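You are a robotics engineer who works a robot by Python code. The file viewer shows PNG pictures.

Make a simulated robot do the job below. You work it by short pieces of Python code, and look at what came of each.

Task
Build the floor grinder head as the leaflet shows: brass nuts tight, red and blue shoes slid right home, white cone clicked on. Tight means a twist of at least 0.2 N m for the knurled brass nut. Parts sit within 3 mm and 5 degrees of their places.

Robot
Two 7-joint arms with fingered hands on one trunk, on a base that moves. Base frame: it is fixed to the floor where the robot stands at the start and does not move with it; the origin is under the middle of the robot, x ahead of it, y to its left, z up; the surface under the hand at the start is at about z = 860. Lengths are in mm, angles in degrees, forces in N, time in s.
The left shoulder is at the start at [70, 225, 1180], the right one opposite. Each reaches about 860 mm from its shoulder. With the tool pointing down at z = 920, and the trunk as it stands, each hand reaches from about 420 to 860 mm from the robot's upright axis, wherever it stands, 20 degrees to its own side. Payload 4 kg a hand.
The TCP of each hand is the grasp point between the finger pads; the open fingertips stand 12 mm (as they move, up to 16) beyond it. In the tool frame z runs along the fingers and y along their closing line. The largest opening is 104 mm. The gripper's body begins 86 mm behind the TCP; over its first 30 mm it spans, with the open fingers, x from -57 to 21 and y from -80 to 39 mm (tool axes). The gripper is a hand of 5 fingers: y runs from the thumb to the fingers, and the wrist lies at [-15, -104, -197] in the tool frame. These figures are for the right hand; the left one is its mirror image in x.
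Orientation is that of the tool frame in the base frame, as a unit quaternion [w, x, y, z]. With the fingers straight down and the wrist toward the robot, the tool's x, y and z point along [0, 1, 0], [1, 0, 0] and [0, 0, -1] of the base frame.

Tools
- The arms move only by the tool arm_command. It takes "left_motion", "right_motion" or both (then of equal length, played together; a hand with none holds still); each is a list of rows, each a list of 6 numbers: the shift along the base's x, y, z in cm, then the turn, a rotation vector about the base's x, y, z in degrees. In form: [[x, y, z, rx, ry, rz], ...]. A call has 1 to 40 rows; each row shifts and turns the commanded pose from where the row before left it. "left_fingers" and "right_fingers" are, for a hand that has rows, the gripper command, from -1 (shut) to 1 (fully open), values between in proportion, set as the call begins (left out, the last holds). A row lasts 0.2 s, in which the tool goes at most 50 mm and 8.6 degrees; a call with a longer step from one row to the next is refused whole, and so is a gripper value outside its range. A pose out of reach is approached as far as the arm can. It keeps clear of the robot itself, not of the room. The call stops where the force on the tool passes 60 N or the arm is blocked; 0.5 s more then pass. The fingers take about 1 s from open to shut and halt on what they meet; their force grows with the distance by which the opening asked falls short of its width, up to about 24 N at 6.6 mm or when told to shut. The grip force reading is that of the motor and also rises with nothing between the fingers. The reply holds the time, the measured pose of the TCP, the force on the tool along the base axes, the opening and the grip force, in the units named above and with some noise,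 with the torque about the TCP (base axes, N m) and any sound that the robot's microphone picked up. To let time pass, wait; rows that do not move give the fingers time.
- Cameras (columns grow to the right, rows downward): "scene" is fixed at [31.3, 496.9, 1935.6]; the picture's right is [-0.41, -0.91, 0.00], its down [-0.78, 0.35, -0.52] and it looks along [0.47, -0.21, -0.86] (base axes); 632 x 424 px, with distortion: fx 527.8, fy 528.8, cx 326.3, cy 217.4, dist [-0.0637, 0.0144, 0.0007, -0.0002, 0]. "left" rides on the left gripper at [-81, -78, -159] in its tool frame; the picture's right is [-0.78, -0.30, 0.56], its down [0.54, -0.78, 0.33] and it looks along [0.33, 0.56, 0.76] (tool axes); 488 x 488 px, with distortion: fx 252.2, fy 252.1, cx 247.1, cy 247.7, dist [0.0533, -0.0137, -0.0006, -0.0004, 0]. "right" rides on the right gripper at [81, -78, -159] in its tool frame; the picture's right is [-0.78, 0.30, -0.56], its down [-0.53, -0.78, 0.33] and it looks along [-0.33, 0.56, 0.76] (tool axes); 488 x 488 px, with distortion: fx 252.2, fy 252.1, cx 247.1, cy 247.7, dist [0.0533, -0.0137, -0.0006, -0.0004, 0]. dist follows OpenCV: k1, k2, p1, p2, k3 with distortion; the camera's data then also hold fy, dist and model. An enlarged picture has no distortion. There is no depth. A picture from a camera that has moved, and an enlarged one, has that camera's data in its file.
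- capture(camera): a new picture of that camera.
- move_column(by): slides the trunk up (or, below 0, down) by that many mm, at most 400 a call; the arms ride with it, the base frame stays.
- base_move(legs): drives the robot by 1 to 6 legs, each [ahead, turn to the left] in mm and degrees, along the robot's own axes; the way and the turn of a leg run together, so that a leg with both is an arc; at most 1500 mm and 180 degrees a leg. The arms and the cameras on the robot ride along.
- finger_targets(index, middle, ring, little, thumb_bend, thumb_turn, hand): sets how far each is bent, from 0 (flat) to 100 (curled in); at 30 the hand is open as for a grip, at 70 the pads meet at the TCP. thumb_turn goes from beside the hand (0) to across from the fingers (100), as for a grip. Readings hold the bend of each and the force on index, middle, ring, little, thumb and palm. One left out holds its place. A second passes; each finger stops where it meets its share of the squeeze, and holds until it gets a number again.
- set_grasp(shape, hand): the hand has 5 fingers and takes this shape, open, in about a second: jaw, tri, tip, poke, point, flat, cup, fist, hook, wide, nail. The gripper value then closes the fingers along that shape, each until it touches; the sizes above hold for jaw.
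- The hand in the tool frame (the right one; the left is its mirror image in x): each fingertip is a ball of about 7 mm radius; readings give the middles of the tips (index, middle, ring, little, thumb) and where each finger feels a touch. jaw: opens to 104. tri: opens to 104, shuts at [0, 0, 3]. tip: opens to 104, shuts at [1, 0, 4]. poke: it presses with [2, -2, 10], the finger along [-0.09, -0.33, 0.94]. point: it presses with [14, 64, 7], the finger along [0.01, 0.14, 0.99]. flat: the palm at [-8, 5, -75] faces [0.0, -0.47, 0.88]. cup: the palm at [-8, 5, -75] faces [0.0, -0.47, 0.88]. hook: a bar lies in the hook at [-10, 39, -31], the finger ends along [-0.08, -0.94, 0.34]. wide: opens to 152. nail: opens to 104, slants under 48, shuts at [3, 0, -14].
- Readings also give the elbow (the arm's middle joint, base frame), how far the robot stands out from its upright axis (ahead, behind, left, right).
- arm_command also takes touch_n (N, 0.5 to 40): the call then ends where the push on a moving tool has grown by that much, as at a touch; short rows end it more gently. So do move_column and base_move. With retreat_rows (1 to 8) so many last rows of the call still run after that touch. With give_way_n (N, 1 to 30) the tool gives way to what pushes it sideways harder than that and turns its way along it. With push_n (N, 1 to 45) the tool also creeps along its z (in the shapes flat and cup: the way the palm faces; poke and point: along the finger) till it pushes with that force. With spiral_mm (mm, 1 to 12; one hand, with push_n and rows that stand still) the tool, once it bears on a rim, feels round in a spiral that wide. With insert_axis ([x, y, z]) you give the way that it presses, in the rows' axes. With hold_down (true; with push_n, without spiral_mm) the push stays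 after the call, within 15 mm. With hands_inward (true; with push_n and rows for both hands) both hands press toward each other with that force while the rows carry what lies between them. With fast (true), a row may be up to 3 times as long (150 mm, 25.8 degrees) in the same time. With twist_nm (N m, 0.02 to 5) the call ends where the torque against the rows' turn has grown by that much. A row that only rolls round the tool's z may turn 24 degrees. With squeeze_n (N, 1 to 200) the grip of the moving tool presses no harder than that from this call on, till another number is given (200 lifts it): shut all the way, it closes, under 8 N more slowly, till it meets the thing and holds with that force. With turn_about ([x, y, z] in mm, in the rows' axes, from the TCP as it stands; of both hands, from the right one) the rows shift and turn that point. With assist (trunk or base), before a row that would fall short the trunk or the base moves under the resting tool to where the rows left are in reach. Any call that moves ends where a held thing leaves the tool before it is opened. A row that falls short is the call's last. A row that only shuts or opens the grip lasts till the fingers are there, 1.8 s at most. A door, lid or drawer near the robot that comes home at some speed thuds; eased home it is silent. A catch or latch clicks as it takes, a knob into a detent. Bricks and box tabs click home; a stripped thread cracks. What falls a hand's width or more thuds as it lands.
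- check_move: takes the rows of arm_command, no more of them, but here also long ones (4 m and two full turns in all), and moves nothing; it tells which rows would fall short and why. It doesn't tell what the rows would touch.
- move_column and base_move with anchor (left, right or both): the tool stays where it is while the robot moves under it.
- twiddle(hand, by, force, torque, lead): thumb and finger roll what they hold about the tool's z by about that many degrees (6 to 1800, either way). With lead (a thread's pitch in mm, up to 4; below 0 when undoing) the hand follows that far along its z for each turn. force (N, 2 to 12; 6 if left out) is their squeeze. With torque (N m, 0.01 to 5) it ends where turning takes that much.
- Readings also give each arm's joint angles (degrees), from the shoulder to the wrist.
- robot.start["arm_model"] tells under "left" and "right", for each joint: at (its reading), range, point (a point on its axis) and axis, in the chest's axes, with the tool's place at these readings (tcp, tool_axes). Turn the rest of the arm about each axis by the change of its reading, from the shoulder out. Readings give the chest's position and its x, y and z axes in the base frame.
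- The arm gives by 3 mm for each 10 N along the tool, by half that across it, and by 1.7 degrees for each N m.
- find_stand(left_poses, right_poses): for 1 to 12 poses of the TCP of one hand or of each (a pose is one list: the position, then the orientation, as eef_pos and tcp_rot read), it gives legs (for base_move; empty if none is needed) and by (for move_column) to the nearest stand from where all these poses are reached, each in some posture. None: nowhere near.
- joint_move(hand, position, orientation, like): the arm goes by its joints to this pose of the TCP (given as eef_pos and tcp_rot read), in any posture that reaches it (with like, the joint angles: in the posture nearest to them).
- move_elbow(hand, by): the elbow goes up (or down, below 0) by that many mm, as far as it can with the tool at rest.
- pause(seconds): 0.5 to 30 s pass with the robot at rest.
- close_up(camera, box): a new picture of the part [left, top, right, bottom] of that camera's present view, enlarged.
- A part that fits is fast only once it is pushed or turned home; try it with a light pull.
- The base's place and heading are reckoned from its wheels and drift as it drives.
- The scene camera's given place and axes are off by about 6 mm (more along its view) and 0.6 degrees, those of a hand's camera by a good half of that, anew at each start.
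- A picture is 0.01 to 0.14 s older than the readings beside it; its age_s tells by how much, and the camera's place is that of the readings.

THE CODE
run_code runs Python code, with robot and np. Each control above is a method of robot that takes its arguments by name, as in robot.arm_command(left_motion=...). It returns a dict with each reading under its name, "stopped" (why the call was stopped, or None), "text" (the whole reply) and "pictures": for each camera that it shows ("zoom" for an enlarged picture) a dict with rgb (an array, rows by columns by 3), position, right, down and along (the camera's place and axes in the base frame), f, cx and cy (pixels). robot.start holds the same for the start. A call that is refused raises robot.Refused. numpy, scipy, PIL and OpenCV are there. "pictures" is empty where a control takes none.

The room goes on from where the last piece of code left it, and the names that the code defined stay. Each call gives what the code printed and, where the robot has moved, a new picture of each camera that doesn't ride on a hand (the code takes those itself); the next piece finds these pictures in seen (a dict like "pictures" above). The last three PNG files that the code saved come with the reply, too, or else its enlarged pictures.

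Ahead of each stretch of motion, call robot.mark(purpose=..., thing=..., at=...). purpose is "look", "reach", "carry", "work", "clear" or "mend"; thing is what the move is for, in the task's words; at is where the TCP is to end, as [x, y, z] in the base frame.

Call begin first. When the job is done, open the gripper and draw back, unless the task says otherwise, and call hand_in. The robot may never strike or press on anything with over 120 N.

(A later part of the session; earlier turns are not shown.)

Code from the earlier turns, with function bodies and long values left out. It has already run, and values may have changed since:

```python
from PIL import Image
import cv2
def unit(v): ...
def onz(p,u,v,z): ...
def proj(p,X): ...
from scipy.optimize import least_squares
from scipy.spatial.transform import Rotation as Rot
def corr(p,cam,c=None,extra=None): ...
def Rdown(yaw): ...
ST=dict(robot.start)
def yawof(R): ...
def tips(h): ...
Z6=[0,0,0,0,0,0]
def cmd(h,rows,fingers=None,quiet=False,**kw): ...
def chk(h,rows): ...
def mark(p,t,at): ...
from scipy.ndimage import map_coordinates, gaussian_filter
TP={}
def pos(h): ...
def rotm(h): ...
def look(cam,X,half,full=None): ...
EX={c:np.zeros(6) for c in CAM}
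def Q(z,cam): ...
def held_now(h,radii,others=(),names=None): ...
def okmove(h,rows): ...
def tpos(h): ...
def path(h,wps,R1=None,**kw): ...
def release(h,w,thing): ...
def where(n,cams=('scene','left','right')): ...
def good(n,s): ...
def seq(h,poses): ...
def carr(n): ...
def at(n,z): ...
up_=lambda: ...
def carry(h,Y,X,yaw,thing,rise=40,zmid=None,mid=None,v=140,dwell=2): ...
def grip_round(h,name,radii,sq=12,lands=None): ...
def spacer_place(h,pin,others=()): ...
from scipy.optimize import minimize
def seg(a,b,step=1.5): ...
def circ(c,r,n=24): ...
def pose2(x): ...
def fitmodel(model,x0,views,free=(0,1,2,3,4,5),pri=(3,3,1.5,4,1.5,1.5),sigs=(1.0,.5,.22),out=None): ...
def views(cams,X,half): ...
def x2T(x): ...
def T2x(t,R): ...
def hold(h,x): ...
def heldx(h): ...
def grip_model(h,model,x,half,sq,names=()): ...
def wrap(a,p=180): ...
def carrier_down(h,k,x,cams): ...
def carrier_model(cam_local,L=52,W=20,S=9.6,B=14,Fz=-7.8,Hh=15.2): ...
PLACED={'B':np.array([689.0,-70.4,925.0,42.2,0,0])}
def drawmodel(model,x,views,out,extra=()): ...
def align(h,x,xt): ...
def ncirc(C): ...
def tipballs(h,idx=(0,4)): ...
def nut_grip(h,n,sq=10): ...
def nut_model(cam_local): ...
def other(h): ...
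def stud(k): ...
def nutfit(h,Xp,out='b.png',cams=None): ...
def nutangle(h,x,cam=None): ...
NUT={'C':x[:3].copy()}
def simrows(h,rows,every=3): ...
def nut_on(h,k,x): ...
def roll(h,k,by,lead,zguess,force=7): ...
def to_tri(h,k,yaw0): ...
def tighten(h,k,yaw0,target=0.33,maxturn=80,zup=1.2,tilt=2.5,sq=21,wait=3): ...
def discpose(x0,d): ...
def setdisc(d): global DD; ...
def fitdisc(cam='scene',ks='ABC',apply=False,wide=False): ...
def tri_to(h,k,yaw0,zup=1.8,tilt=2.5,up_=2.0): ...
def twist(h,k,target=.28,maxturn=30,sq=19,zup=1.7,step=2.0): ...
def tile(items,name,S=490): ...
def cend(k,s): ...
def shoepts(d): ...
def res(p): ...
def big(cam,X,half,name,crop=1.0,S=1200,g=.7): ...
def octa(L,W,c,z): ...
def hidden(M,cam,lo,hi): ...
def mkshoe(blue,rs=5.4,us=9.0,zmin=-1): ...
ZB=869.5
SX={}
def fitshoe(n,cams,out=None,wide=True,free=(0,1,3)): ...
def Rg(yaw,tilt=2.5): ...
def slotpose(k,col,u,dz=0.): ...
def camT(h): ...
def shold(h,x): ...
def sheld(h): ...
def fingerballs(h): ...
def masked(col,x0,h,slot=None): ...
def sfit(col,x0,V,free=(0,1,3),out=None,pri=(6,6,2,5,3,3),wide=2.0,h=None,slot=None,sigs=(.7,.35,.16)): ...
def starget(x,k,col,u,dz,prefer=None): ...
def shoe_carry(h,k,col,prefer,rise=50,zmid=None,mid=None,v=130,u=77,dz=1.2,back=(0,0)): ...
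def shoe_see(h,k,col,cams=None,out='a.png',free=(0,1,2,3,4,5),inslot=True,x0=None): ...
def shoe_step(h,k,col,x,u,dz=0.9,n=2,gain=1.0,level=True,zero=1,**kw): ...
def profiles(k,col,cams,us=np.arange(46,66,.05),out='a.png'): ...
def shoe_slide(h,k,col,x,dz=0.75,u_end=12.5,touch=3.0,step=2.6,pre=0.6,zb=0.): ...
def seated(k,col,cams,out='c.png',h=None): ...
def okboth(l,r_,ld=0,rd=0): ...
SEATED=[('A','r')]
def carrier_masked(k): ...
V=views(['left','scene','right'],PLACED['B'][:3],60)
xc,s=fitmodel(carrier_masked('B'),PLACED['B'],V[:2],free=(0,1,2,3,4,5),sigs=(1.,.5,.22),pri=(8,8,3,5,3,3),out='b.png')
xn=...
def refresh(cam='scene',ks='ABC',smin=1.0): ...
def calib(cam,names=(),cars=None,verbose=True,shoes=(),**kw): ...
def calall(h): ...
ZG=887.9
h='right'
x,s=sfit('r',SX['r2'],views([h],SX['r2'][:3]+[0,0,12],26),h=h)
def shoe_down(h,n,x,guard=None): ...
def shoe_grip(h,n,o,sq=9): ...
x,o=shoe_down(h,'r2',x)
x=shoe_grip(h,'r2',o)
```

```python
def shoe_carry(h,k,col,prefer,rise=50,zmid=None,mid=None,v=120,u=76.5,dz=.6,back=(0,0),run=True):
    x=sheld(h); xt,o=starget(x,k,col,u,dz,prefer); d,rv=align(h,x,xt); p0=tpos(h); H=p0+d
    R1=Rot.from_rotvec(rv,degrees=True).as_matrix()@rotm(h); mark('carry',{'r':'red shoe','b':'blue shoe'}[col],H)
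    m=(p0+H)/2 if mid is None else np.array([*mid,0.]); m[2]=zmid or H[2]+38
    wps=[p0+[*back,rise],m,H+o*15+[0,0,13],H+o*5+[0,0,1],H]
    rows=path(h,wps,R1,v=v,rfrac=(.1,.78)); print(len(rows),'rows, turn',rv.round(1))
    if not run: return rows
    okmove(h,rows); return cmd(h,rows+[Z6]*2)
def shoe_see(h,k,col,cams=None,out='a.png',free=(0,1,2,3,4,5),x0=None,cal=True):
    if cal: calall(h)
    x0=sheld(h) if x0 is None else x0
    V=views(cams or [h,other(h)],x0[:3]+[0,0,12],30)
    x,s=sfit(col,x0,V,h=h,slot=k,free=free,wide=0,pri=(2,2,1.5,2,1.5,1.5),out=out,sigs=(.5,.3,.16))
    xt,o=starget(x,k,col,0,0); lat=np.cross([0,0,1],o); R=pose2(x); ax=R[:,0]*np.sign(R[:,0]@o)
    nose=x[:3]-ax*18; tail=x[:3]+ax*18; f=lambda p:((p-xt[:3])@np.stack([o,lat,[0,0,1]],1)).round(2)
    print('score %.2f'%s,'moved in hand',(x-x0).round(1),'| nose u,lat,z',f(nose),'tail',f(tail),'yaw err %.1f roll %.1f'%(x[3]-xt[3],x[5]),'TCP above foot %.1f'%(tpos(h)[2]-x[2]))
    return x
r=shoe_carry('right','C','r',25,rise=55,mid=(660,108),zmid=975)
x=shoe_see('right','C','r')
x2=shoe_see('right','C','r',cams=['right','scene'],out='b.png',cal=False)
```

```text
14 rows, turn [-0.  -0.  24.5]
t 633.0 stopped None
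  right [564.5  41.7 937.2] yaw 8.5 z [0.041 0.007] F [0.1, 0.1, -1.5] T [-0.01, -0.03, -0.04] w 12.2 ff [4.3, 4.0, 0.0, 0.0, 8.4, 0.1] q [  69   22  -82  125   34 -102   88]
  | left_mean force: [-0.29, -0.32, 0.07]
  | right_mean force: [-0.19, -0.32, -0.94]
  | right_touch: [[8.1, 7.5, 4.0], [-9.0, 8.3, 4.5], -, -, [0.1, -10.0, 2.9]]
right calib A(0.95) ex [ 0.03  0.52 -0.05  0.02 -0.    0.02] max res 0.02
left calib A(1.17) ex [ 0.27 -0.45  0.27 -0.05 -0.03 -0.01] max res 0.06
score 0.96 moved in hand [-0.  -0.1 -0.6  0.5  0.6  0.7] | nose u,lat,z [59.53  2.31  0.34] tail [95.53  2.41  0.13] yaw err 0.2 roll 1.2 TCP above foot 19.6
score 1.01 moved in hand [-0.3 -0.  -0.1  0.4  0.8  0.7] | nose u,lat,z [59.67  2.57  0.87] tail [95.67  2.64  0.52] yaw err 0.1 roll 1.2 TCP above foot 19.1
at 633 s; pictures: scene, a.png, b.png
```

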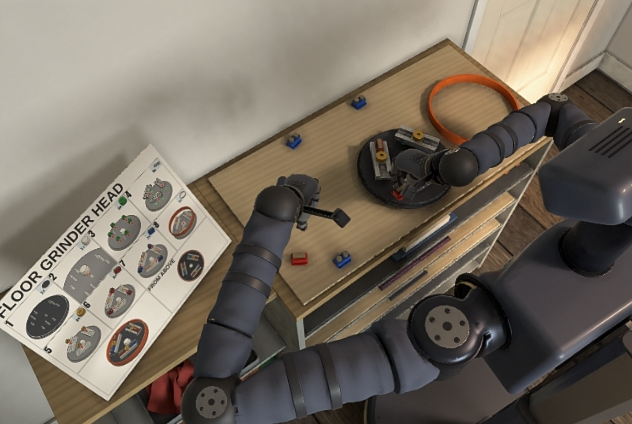

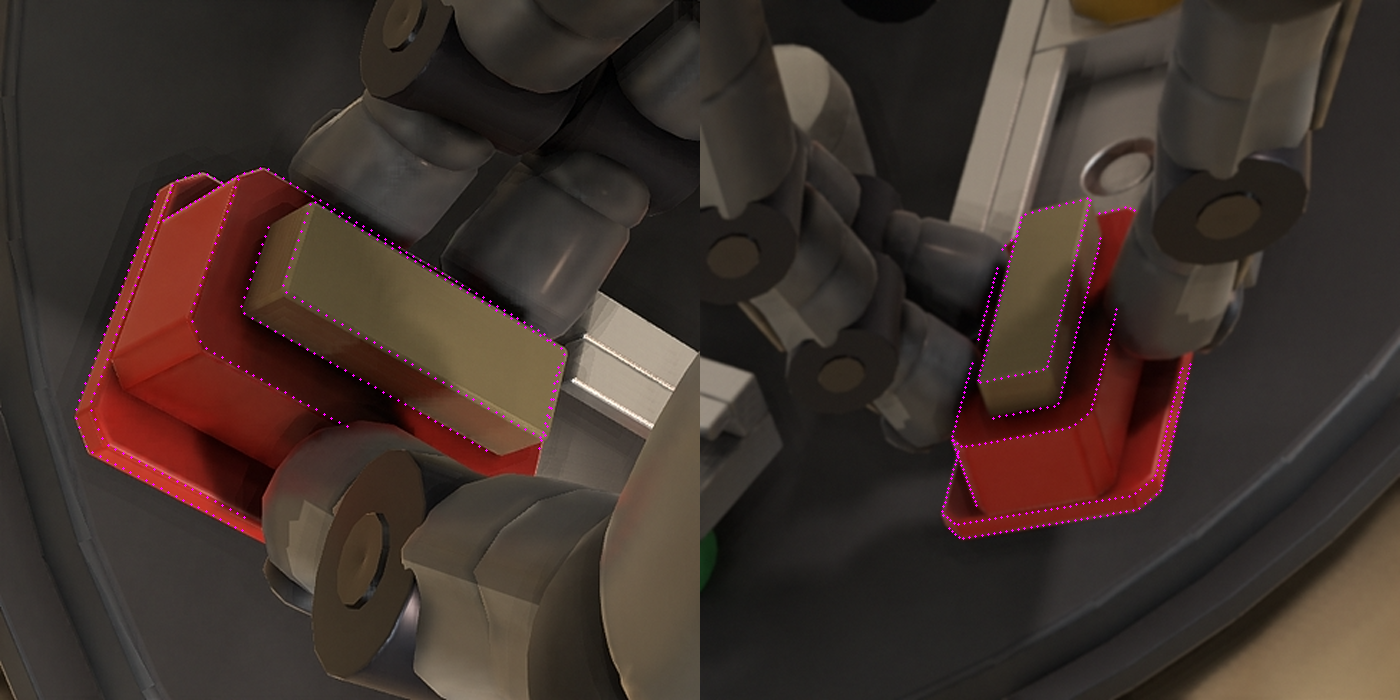

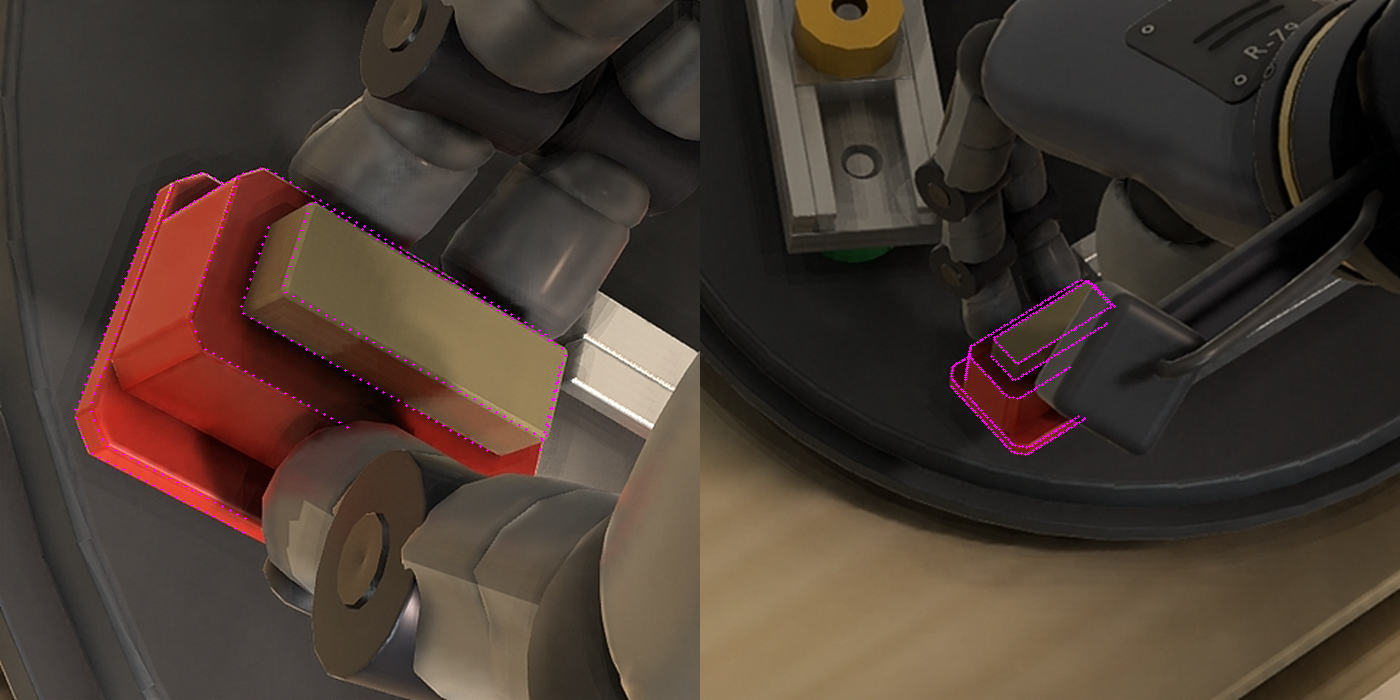

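```python
def handballs(h):
    R=rotm(h); p=tpos(h); m=1 if h=='right' else -1; B=fingerballs(h)
    for c,r_ in (((0,-36,-62),15),((0,-38,-80),21),((0,-40,-100),25),((-15,15,-85),34),((-15,-5,-110),42),((-15,-45,-145),45),((-15,-104,-197),55),((9,42,-50),12),((-9,42,-50),12),((-28,10,-50),22),((81,-78,-159),0)):
        if r_: B.append((p+R@(np.array(c)*[m,1,1]),r_))
    return B
def visible(W,o,B):
    k=np.ones(len(W),bool); d=o-W; D=np.linalg.norm(d,axis=1); d=d/D[:,None]
    for c,r_ in B:
        t=((c-W)*d).sum(1); k&=~((t>0)&(t<D-15)&(np.linalg.norm(c-W-t[:,None]*d,axis=1)<r_))
    return k
def edgeviews(cam,held=None):
    B=handballs('left')+handballs('right'); out=[]
    if held is not None: B+=[(held[:3]+pose2(held)@[u,0,z],r_) for u in(-11,0,11) for z,r_ in ((5,15),(16,11))]
    for k in PLACED:
        x0=PLACED[k]; R=pose2(x0)
        for part in ((0,) if cam=='scene' else (-1,1)):
            z=look(cam,x0[:3]+R@[28*part,0,0],56 if part==0 else 34)
            if z is None: continue
            q=Q(z,cam); M,T=carrier_masked(k)(R.T@(q['position']-x0[:3]))
            if part: kk=M[:,0]*part>0; M,T=M[kk],T[kk]
            W=M@R.T+x0[:3]; T=T@R.T; uv=proj(q,W); Hh,Ww=z['rgb'].shape[:2]
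            kk=visible(W,q['position'],B)&(uv[:,0]>12)&(uv[:,0]<Ww-12)&(uv[:,1]>12)&(uv[:,1]<Hh-12)
            if kk.sum()>25: out.append((k,z,W[kk],T[kk]))
    return out
def calib2(cam,held=None,keep=False,out=None,sigs=(.8,.4,.2)):
    if not keep: EX[cam]=np.zeros(6)
    E=edgeviews(cam,held); x=EX[cam].copy(); pri=np.array([1,1,.8,.12,.12,.12])
    if not E: print(cam,'no carriers in view'); return
    for sg in sigs:
        D=[]
        for k,z,W,T in E:
            q=corr(z,cam,extra=x); pxmm=q['f']/((W.mean(0)-q['position'])@q['along']); s=max(.8,sg*pxmm); f=np.sqrt(z['rgb'].astype(np.float32)+5).mean(2)
            gx=gaussian_filter(f,s,order=(0,1))*s; gy=gaussian_filter(f,s,order=(1,0))*s
            uv=proj(q,W); t2=proj(q,W+.2*T)-uv; t2/=np.linalg.norm(t2,axis=1,keepdims=True)+1e-9
            J=np.stack([(proj(corr(z,cam,extra=x+np.eye(6)[i]*pri[i]*.1),W)-uv)/.1 for i in range(6)],-1)
            D.append((uv,J,gx,gy,np.stack([-t2[:,1],t2[:,0]],1)))
        def parts(y):
            S=[]
            for uv,J,gx,gy,n in D:
                p=uv+J@y; co=[p[:,1],p[:,0]]; S.append(np.sqrt(1.7*np.abs(map_coordinates(gx,co,order=1)*n[:,0]+map_coordinates(gy,co,order=1)*n[:,1])+.02))
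            return S
        sc=lambda y:-sum(s.sum() for s in parts(y))+.7*((x/pri+y)**2).sum()
        res=minimize(sc,np.zeros(6),method='Nelder-Mead',options=dict(initial_simplex=np.vstack([np.zeros(6),np.eye(6)*sg*1.2]),xatol=.01,fatol=.01,maxiter=1200)); x=x+res.x*pri
    EX[cam]=x; print(' ',cam,'ex',x.round(2),' '.join('%s:%d/%.2f'%(e[0],len(s),s.mean()) for e,s in zip(E,parts(res.x))))
    if out:
        ims=[]
        for k,z,W,T in E:
            im=np.ascontiguousarray(z['rgb'][:488,:488]).copy()
            for u,v in proj(Q(z,cam),W): cv2.circle(im,(int(round(u)),int(round(v))),1,(255,0,255),-1)
            ims.append(np.pad(im,((0,488-im.shape[0]),(0,488-im.shape[1]),(0,0))))
        while len(ims)%3: ims.append(np.zeros_like(ims[0]))
        Image.fromarray(np.vstack([np.hstack(ims[i:i+3]) for i in range(0,len(ims),3)])).save(out)
calib2('right',x,keep=True,out='b.png'); calib2('left',x,keep=True,out='c.png')
x=shoe_see('right','C','r',cal=False)
x2=shoe_see('right','C','r',cams=['right','scene'],out=None,cal=False)
```

```text
right ex [-0.11  0.53 -0.01  0.07 -0.03  0.  ] A:101/1.52 A:43/1.13 C:27/1.14
  left ex [-0.14 -0.13  0.49 -0.04 -0.07 -0.03] B:154/0.94 A:211/1.05 A:117/1.13 C:67/1.25
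score 0.98 moved in hand [-0.1 -0.1 -0.4  0.4  0.7  0.6] | nose u,lat,z [59.71  2.48  0.57] tail [95.71  2.54  0.35] yaw err 0.1 roll 1.1 TCP above foot 19.4
score 1.01 moved in hand [-0.6  0.2  0.7  0.5  1.   0.3] | nose u,lat,z [60.07  2.91  1.76] tail [96.06  3.01  1.35] yaw err 0.2 roll 0.8 TCP above foot 18.3
at 633 s; pictures: b.png, c.png, a.png
```

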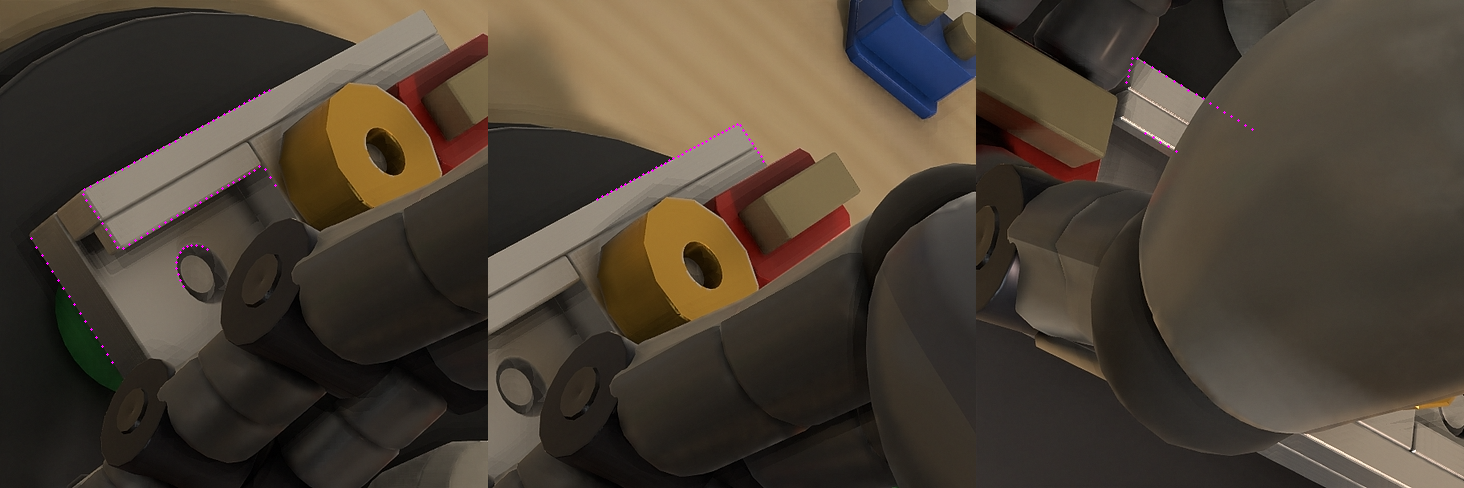

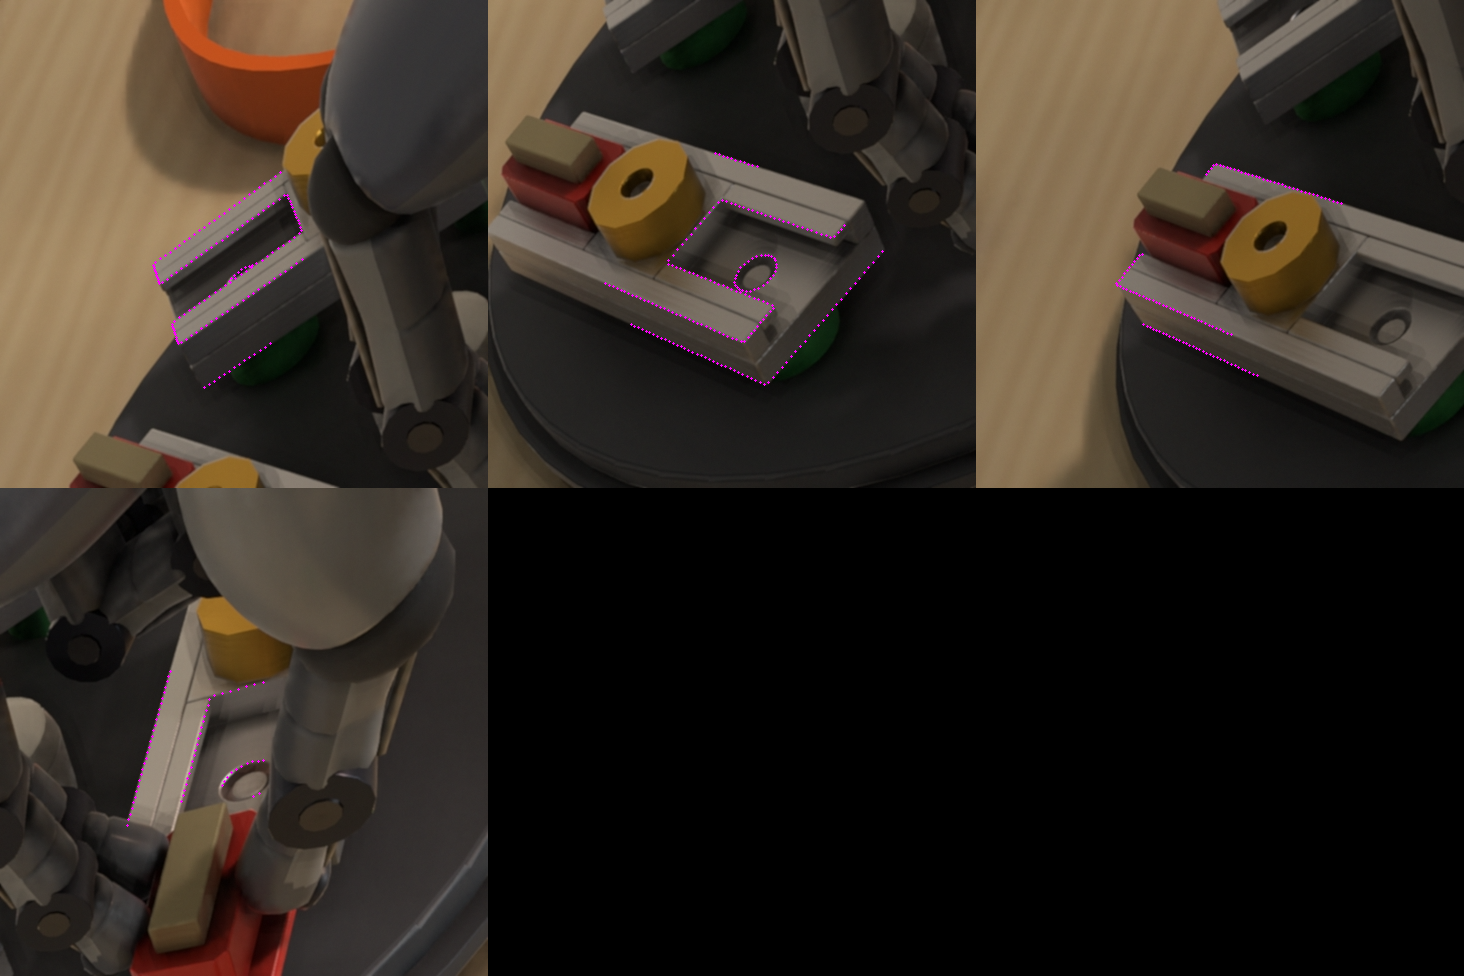

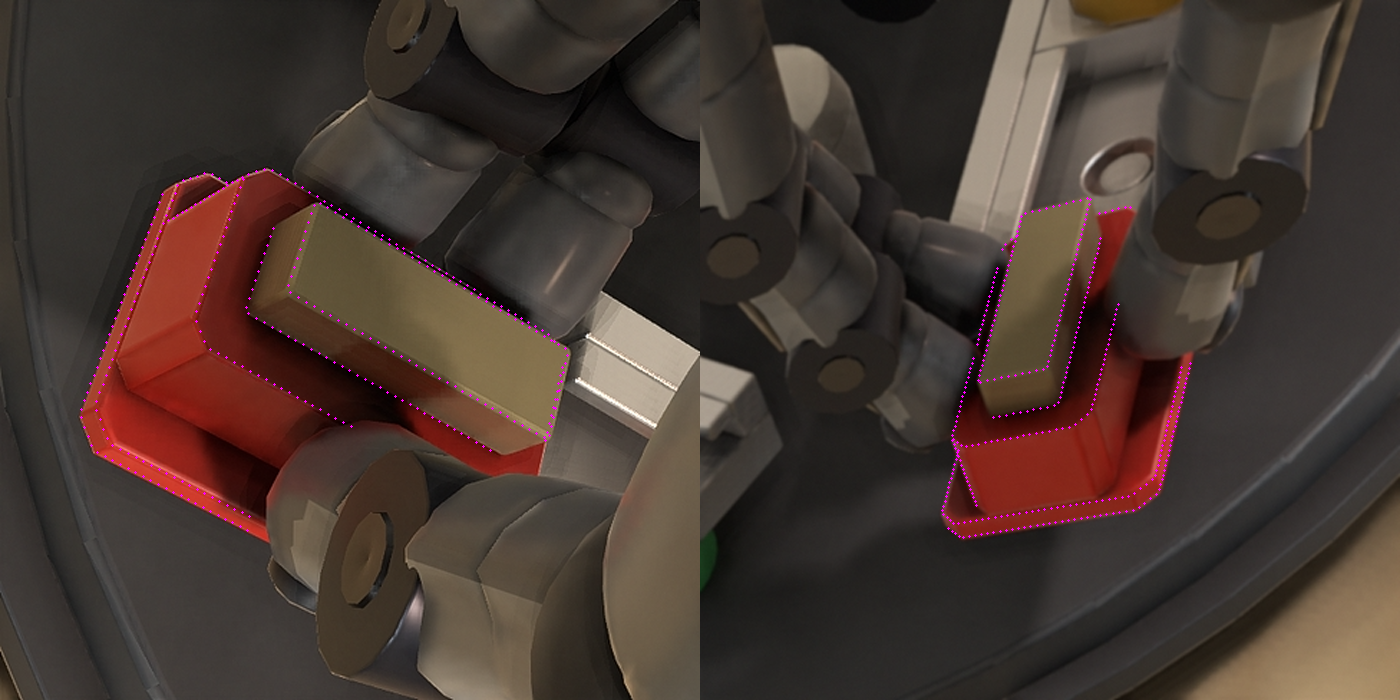

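```python
EXK={}
def calall(h,held=None):
    for c in (h,other(h)):
        key=tuple(np.round(TP[c][2]['position'],1))
        if c in EXK and np.linalg.norm(np.array(EXK[c][0])-key)<.35: EX[c]=EXK[c][1].copy()
        else: calib(c,verbose=False)
        calib2(c,held,keep=True,sigs=(.5,.2)); EXK[c]=(key,EX[c].copy())
def shoe_see(h,k,col,cams=None,out='a.png',free=(0,1,2,3,4,5),x0=None,cal=True):
    if cal: calall(h,sheld(h) if x0 is None else x0)
    x0=sheld(h) if x0 is None else x0
    V=views(cams or [h,other(h)],x0[:3]+[0,0,12],30)
    x,s=sfit(col,x0,V,h=h,slot=k,free=free,wide=0,pri=(2,2,1.5,2,1.5,1.5),out=out,sigs=(.5,.3,.16))
    xt,o=starget(x,k,col,0,0); lat=np.cross([0,0,1],o); R=pose2(x); ax=R[:,0]*np.sign(R[:,0]@o)
    nose=x[:3]-ax*18; tail=x[:3]+ax*18; f=lambda p:((p-xt[:3])@np.stack([o,lat,[0,0,1]],1)).round(2)
    print('score %.2f'%s,'moved in hand',(x-x0).round(1),'| nose u,lat,z',f(nose),'tail',f(tail),'yaw err %.1f roll %.1f'%(x[3]-xt[3],x[5]),'TCP above foot %.1f'%(tpos(h)[2]-x[2]))
    return x
EXK['left']=(tuple(np.round(TP['left'][2]['position'],1)),EX['left'].copy())
shold(h,x)
xx=x.copy(); xx[2]+=.15
r=shoe_step('right','C','r',xx,54.2,dz=.6,n=3,gain=.95)
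x=shoe_see('right','C','r')
```

```text
shift [ 2.91 -4.93 -0.  ] turn [ 0.5 -1.  -0.1]
t 633.9 stopped None
  right [568.8  38.  937.7] yaw 8.6 z [0.065 0.017] F [-0.2, 0.1, -0.1] T [0.01, -0.03, -0.01] w 12.4 ff [4.7, 4.1, 0.0, 0.0, 8.8, 0.0] q [  69   23  -82  126   32 -102   88]
  | right_touch: [[8.9, 7.4, 4.4], [-8.7, 8.5, 3.9], -, -, [0.5, -9.3, 3.3]]
  right ex [-0.67  0.95  0.27  0.09 -0.04 -0.01] A:109/1.50 A:43/1.15 C:30/1.15
  left ex [-0.15  0.14  0.55 -0.02 -0.08 -0.02] B:149/0.92 A:218/1.07 A:117/1.14 C:58/1.23
score 0.99 moved in hand [-0.2 -0.1  0.6 -1.2  1.1 -0.4] | nose u,lat,z [55.9  -0.56  2.18] tail [91.89 -1.24  1.5 ] yaw err -1.1 roll -0.8 TCP above foot 18.8
at 634 s; pictures: scene, a.png
```

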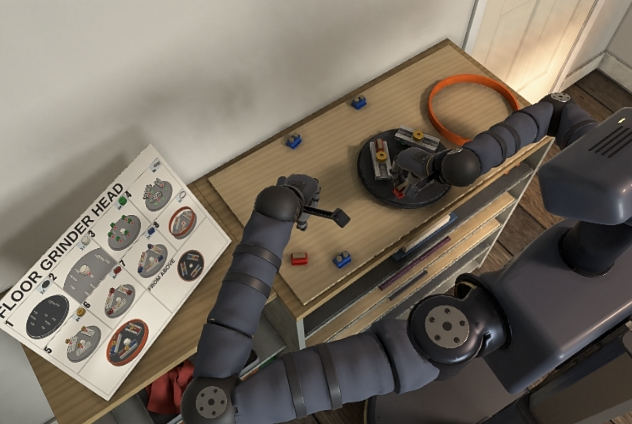

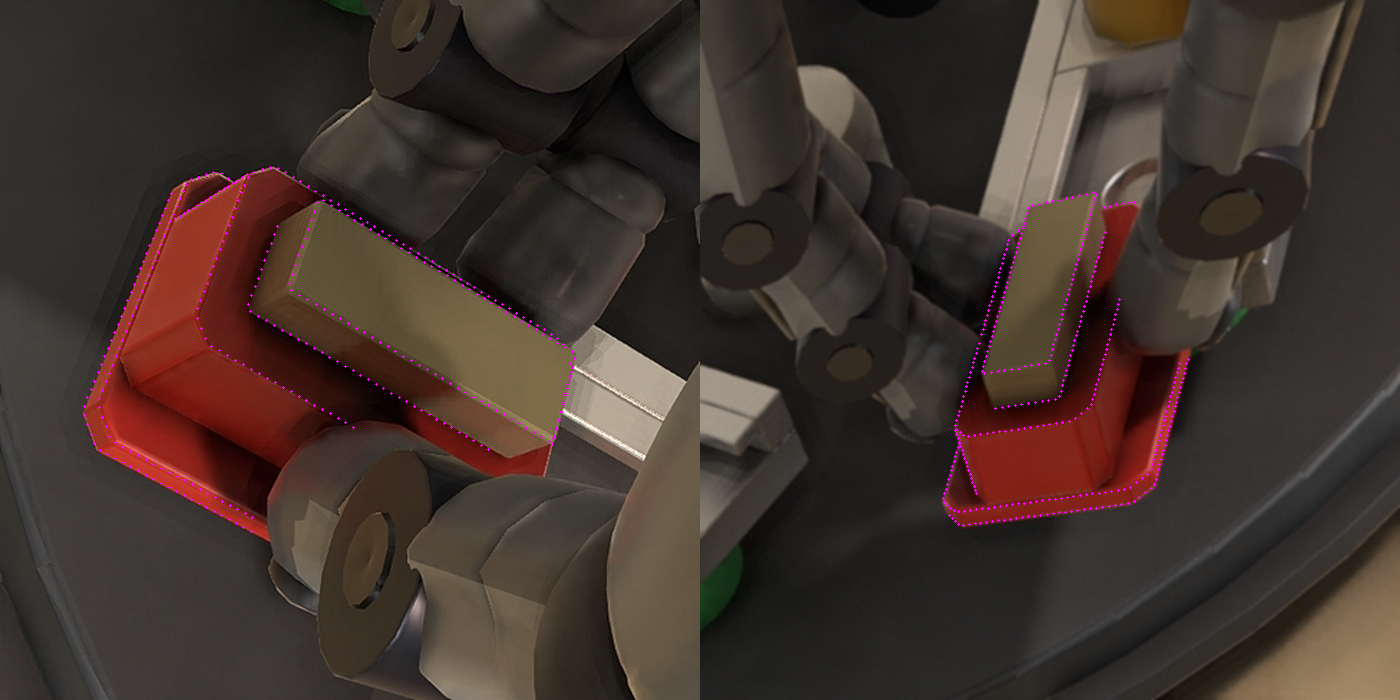

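```python
def slide(h,k,col,x,dlat=0.,dz=0.,dyaw=0.,u_end=11.5,touch=2.5,step=2.8,rise=0.):
    xt,o=starget(x,k,col,0,0); lat=np.cross([0,0,1],o); u0=(x[:3]-xt[:3])@o-18
    xw=x.copy(); xw[:3]+=lat*dlat+[0,0,dz]; xw[3]+=dyaw; d,rv=align(h,x,xw)
    pre=max(0.,u0-53.0); rows=[[*((d*.6-o*pre*.4)/10),*(rv*.6)],[*((d*.4-o*pre*.6)/10),*(rv*.4)]]
    L=u0-pre-u_end; slow=[1.,1.,1.2,1.8] if u0>49 else [1.2,2.]; n=int(np.ceil((L-sum(slow)-2.6)/step))
    for i,s in enumerate(slow+[(L-sum(slow)-2.6)/n]*n+[1.6,1.]): rows.append([*((-o*s+[0,0,rise/3 if i in(1,2,3) else 0])/10),0,0,0])
    mark('work',{'r':'red shoe','b':'blue shoe'}[col],tpos(h)+d-o*(u0-14))
    rows=np.round(rows,4).tolist(); okmove(h,rows); print(len(rows),'rows')
    return cmd(h,rows,touch_n=touch)
shold(h,x)
r=slide('right','C','r',x,dlat=.5,dz=-.65,dyaw=.5)
x=shoe_see('right','C','r')
```

```text
21 rows
t 635.6 stopped stopped in row 6 (right hand): the force on the tool changed by as much as was asked; the commanded pose now lies on the row's line, as far along as the tool got
  right [568.9  31.7 937.6] yaw 8.9 z [0.064 0.016] F [0.5, -0.5, 1.6] T [-0.03, 0.01, -0.06] w 11.0 ff [2.4, 2.6, 0.0, 0.0, 5.3, 0.0] q [  70   24  -83  126   33 -101   88]
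  | right_touch: [[11.8, 8.6, 10.2], [-5.9, 7.2, 8.0], -, -, [-3.5, -11.1, 9.0]]
  | stopped in row 6 (right hand): the force on the tool changed by as much as was asked; the commanded pose now lies on the row's line, as far along as the tool got
  right ex [-0.16  1.82  0.91  0.09 -0.08  0.03] A:144/1.41 A:42/1.14 C:49/1.35
  left ex [-0.03 -0.06  0.8  -0.02 -0.05 -0.02] B:148/0.91 A:240/1.11 A:117/1.13 C:101/1.15
score 0.79 moved in hand [ 0.3 -1.7 -5.1 -2.  11.2 -0.2] | nose u,lat,z [49.2   0.06  1.18] tail [84.32 -1.65 -6.54] yaw err -2.8 roll -0.9 TCP above foot 23.9
at 636 s; pictures: scene, a.png
```

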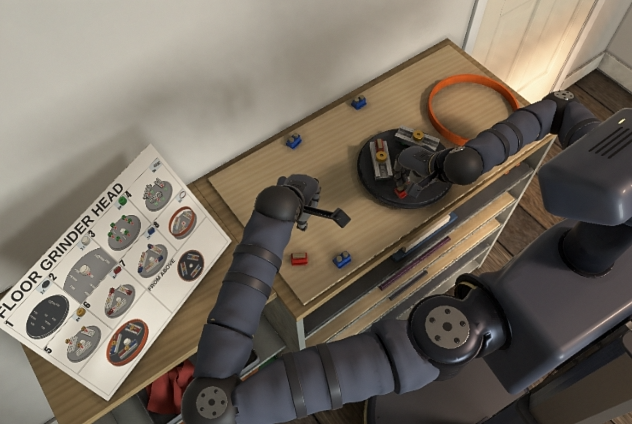

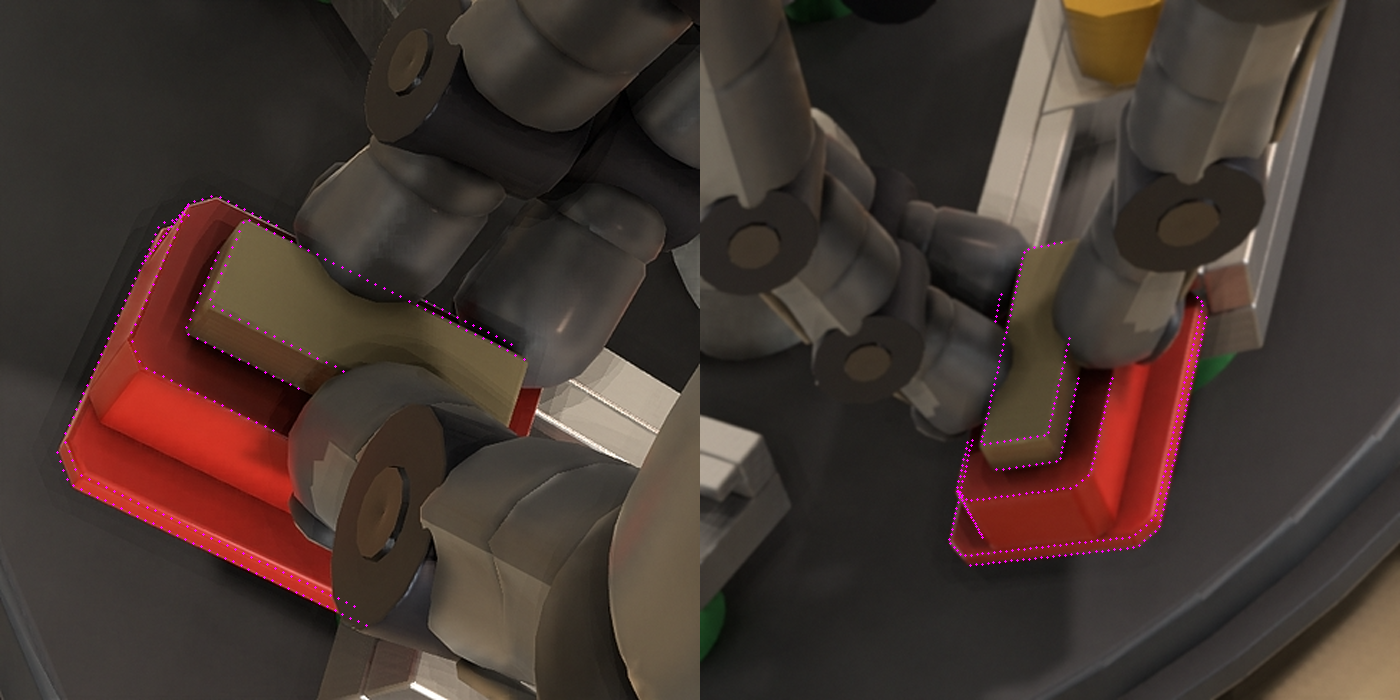

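```python
h='right'
for i in range(2):
    x=shoe_see('right','C','r',x0=x,cal=False)
big('left',slotpose('C','r',60,3)[0][:3],30,'b.png')
def griprel(x,h,back,o,above=17.2):
    """hand pose for a grip on shoe x"""
    R=pose2(x); yw=yawof(rotm(h)); s=np.sign(R[:,0]@o); dy=((x[3]+90-yw)+90)%180-90
    R0=Rot.from_euler('z',x[3],degrees=True).as_matrix(); Rh=R@R0.T@Rg(yw+dy)
    return x[:3]+R@[s*back,0,above]+Rh[:,1]*1.0,Rh
xt,o=slotpose('C','r',0); xg=x.copy(); xg[5]=0
H,Rh=griprel(xg,h,2.5,o,17.0); print(tpos(h).round(1),H.round(1),Rot.from_matrix(Rh@rotm(h).T).as_rotvec(degrees=True).round(1))
rows=path(h,[H],Rh,n=3); chk(h,rows)
print([ (j['range']) for j in robot.start['arm_model']['right']['joints']] if 'joints' in robot.start['arm_model']['right'] else robot.start['arm_model']['right'])
```

```text
score 0.96 moved in hand [ 0.1 -0.2 -0.3 -0.3  0.4  0.2] | nose u,lat,z [49.    0.11  1.04] tail [84.06 -1.78 -6.94] yaw err -3.1 roll -0.7 TCP above foot 24.2
score 0.96 moved in hand [ 0.  -0.   0.  -0.1  0.1 -0. ] | nose u,lat,z [49.    0.12  1.08] tail [84.04 -1.8  -6.95] yaw err -3.1 roll -0.7 TCP above foot 24.2
[569.   33.8 938.6] [568.4  39.8 930.4] [-13.3  -0.6  -2.5]
check right every row is in reach
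right fingertips at the last pose, as now bent (base frame): [[575.0, 47.0, 924.0], [579.0, 31.0, 928.0], [562.0, 29.0, 997.0], [562.0, 18.0, 1006.0], [558.0, 39.0, 927.0]]
{'at': [106.86, 26.4, -71.18, 103.58, -105.58, 103.06, -107.56], 'range': [[-66.0, 170.0], [-23.0, 147.0], [-147.0, 147.0], [2.0, 144.0], [-164.0, 164.0], [-115.0, 115.0], [-172.0, 172.0]], 'point': [[69.8, -155.2, 0.1], [69.8, -225.2, 0.0], [154.7, -269.2, 25.8], [358.9, -355.0, 94.4], [386.8, -267.6, 137.0], [407.8, -71.8, 212.4], [440.8, -71.8, 168.5]], 'axis': [[0.0, -1.0, -0.0002], [0.2902, 0.0002, -0.957], [0.8572, -0.4447, 0.2598], [-0.4119, -0.289, 0.8642], [0.0993, 0.9285, 0.3579], [-0.7619, 0.3023, -0.5729], [0.6011, 0.0003, -0.7992]], 'slides': [False, False, False, False, False, False, False], 'tcp': [512.0, -56.7, 15.1], 'tool_axes': [[0.0003, 1.0, 0.0006], [1.0, -0.0003, -0.0009], [-0.0009, 0.0006, -1.0]]}
at 636 s; pictures: scene, a.png, b.png
```

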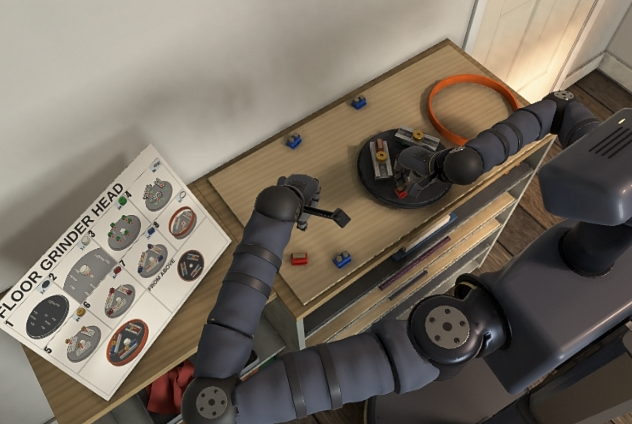

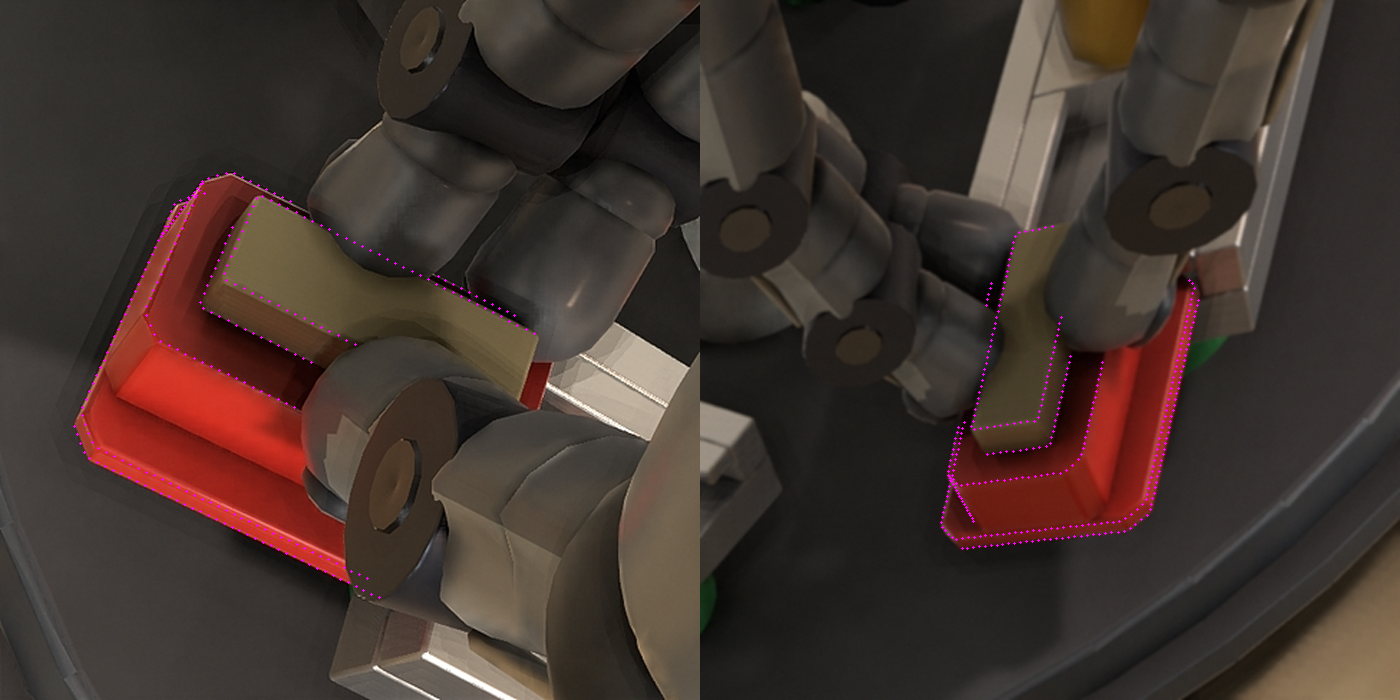

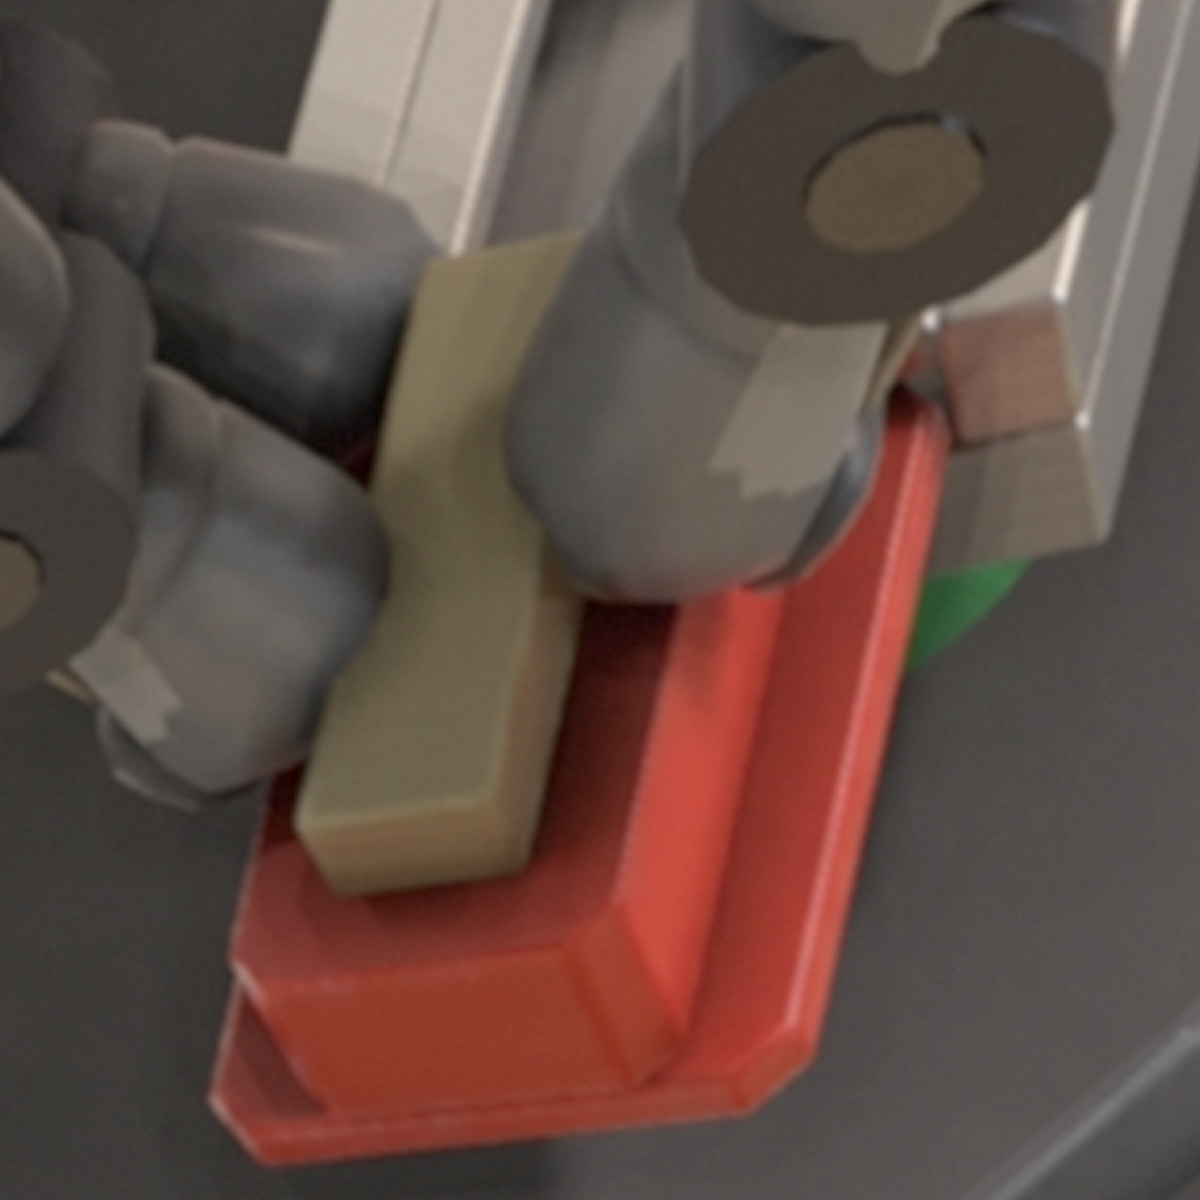

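```python
V=views(['right','left'],x[:3]+[0,0,12],30)
def unt(q,u,v,S=700):
    s=S/q['rgb'].shape[0]; return (u+.5)/s-.5,(v+.5)/s-.5
def ray(q,u,v):
    d=q['along']+q['right']*(u-q['cx'])/q['f']+q['down']*(v-q['cy'])/q['f']; return q['position'],unit(d)
def tri2(rs):
    A=sum(np.eye(3)-np.outer(d,d) for o_,d in rs); b=sum((np.eye(3)-np.outer(d,d))@o_ for o_,d in rs); X=np.linalg.solve(A,b)
    return X,[round(float(np.linalg.norm(np.cross(X-o_,d))),2) for o_,d in rs]
for name,(a,b) in dict(dip=((421,40),(158,343)),thumbIP=((397,486),(480,205))).items():
    X,e=tri2([ray(V[0],*unt(V[0],*a)),ray(V[1],*unt(V[1],*b))]); print(name,X.round(1),e,'tool',(rotm(h).T@(X-tpos(h))).round(1))
    if name=='dip': dipt=rotm(h).T@(X-tpos(h))
print(((tips(h)-pos(h))@rotm(h)).round(1)[[0,1,4]])
RA=pose2(PLACED['A'])
for op in (0,5,7):
    for dx in (0,-16):
        K=H+Rh@(dipt+[dx,op*.8,0]); print(op,dx,K.round(1),'in A frame',(RA.T@(K-PLACED['A'][:3])).round(1))
```

```text
dip [581.8  52.  950.8] [0.14, 0.14] tool [ 16.1  16.3 -11.2]
thumbIP [545.1  38.1 954.4] [0.06, 0.06] tool [  8.  -21.9 -17.3]
[[ 7.4  8.1  3.4]
 [-9.  10.7  3.1]
 [ 1.2 -9.6  1.1]]
0 0 [581.9  59.8 938.4] in A frame [-86.1 -11.   13.3]
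0 -16 [583.7  44.3 942. ] in A frame [-79.1 -25.   16.8]
5 0 [585.9  60.3 938.6] in A frame [-82.5  -9.2  13.4]
5 -16 [587.7  44.8 942.1] in A frame [-75.6 -23.1  17. ]
7 0 [587.5  60.5 938.6] in A frame [-81.1  -8.5  13.5]
7 -16 [589.3  45.  942.2] in A frame [-74.2 -22.4  17.1]
at 636 s; pictures: 2693_zoom.png, 2694_zoom.png
```

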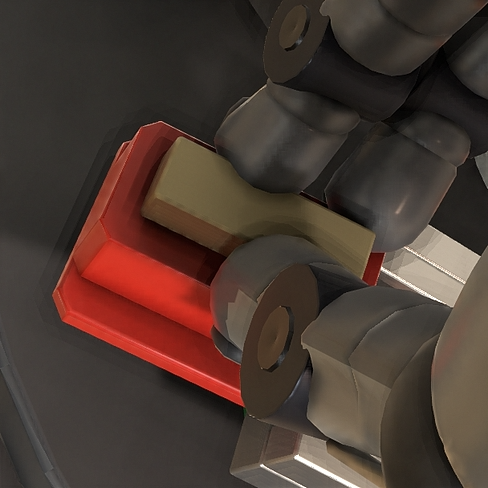

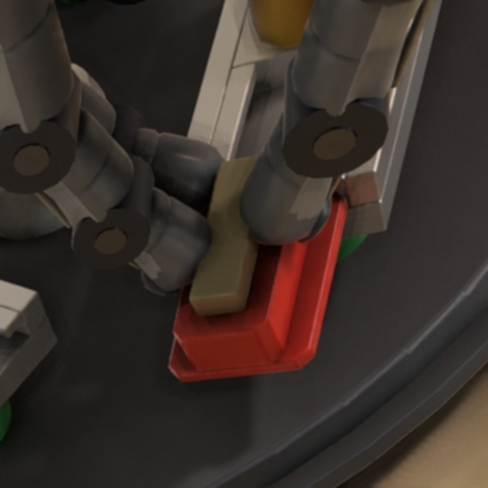

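```python
h='right'; shold(h,x)
xt,o=starget(x,'C','r',47+18,0.75); d,rv=align(h,x,xt); print(d.round(1),rv.round(1))
mark('mend','red shoe',tpos(h)+d)
# the nose stays in the slot: interpolate the shoe's pose about its nose
R0=pose2(x); s=np.sign(R0[:,0]@o); nose0=x[:3]-R0[:,0]*s*18; nose1=xt[:3]-o*18; p0=tpos(h); rows=[]; pp=p0; N=6; fs=[0,.1,.28,.5,.72,.9,1]
for i in range(1,N+1):
    f=fs[i]; Rf=Rot.from_rotvec(rv*f,degrees=True).as_matrix(); pn=nose0+(nose1-nose0)*f+Rf@(p0-nose0)
    rows.append([*((pn-pp)/10),*(rv*(f-fs[i-1]))]); pp=pn
rows=np.round(rows,4).tolist(); okmove(h,rows)
r=cmd(h,rows+[Z6],touch_n=4)
x=shoe_see('right','C','r')
```

```text
[ 0.6 -6.9  3.1] [12.7  2.5  3. ]
t 637.2 stopped None
  right [569.4  26.  940.8] yaw 11.2 z [0.013 0.239] F [0.8, 1.5, 0.2] T [0.01, 0.01, -0.01] w 10.4 ff [1.6, 3.2, 0.0, 0.0, 3.9, 0.1] q [ 65  34 -78 131  33 -85  88]
  | right_touch: [[8.4, 5.0, 6.2], [-7.3, 6.9, 8.4], -, -, [-5.7, -9.5, 7.7]]
Traceback (most recent call last):
  File "code140", line 20, in calib
    used.append('%s(%.2f)'%(k,s)); solve()
                                   ~~~~~^^
  File "code140", line 13, in solve
    s=least_squares(res,np.zeros(6),loss='soft_l1'); EX[cam]=s.x; return np.abs(res(s.x)[:-6]).max()*.2 if L else 0
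  File "code140", line 12, in res
    def res(x): return np.concatenate([(onz(corr(z,cam,extra=x),*uv,X[2])-X)[:2]/sg for z,uv,X,sg in L]+[x/np.array([1,1,.8,.12,.12,.12])])
                                        ~~~^^^^^^^^^^^^^^^^^^^^^^^^^^^^^^
  File "code2", line 13, in onz
    d=ray(p,u,v); o=np.array(p['position'],float); return o+d*(z-o[2])/d[2]
                                                            ~^^~~~~~~~
TypeError: can't multiply sequence by non-int of type 'numpy.float64'
at 637 s; pictures: scene, 2699_zoom.png
```

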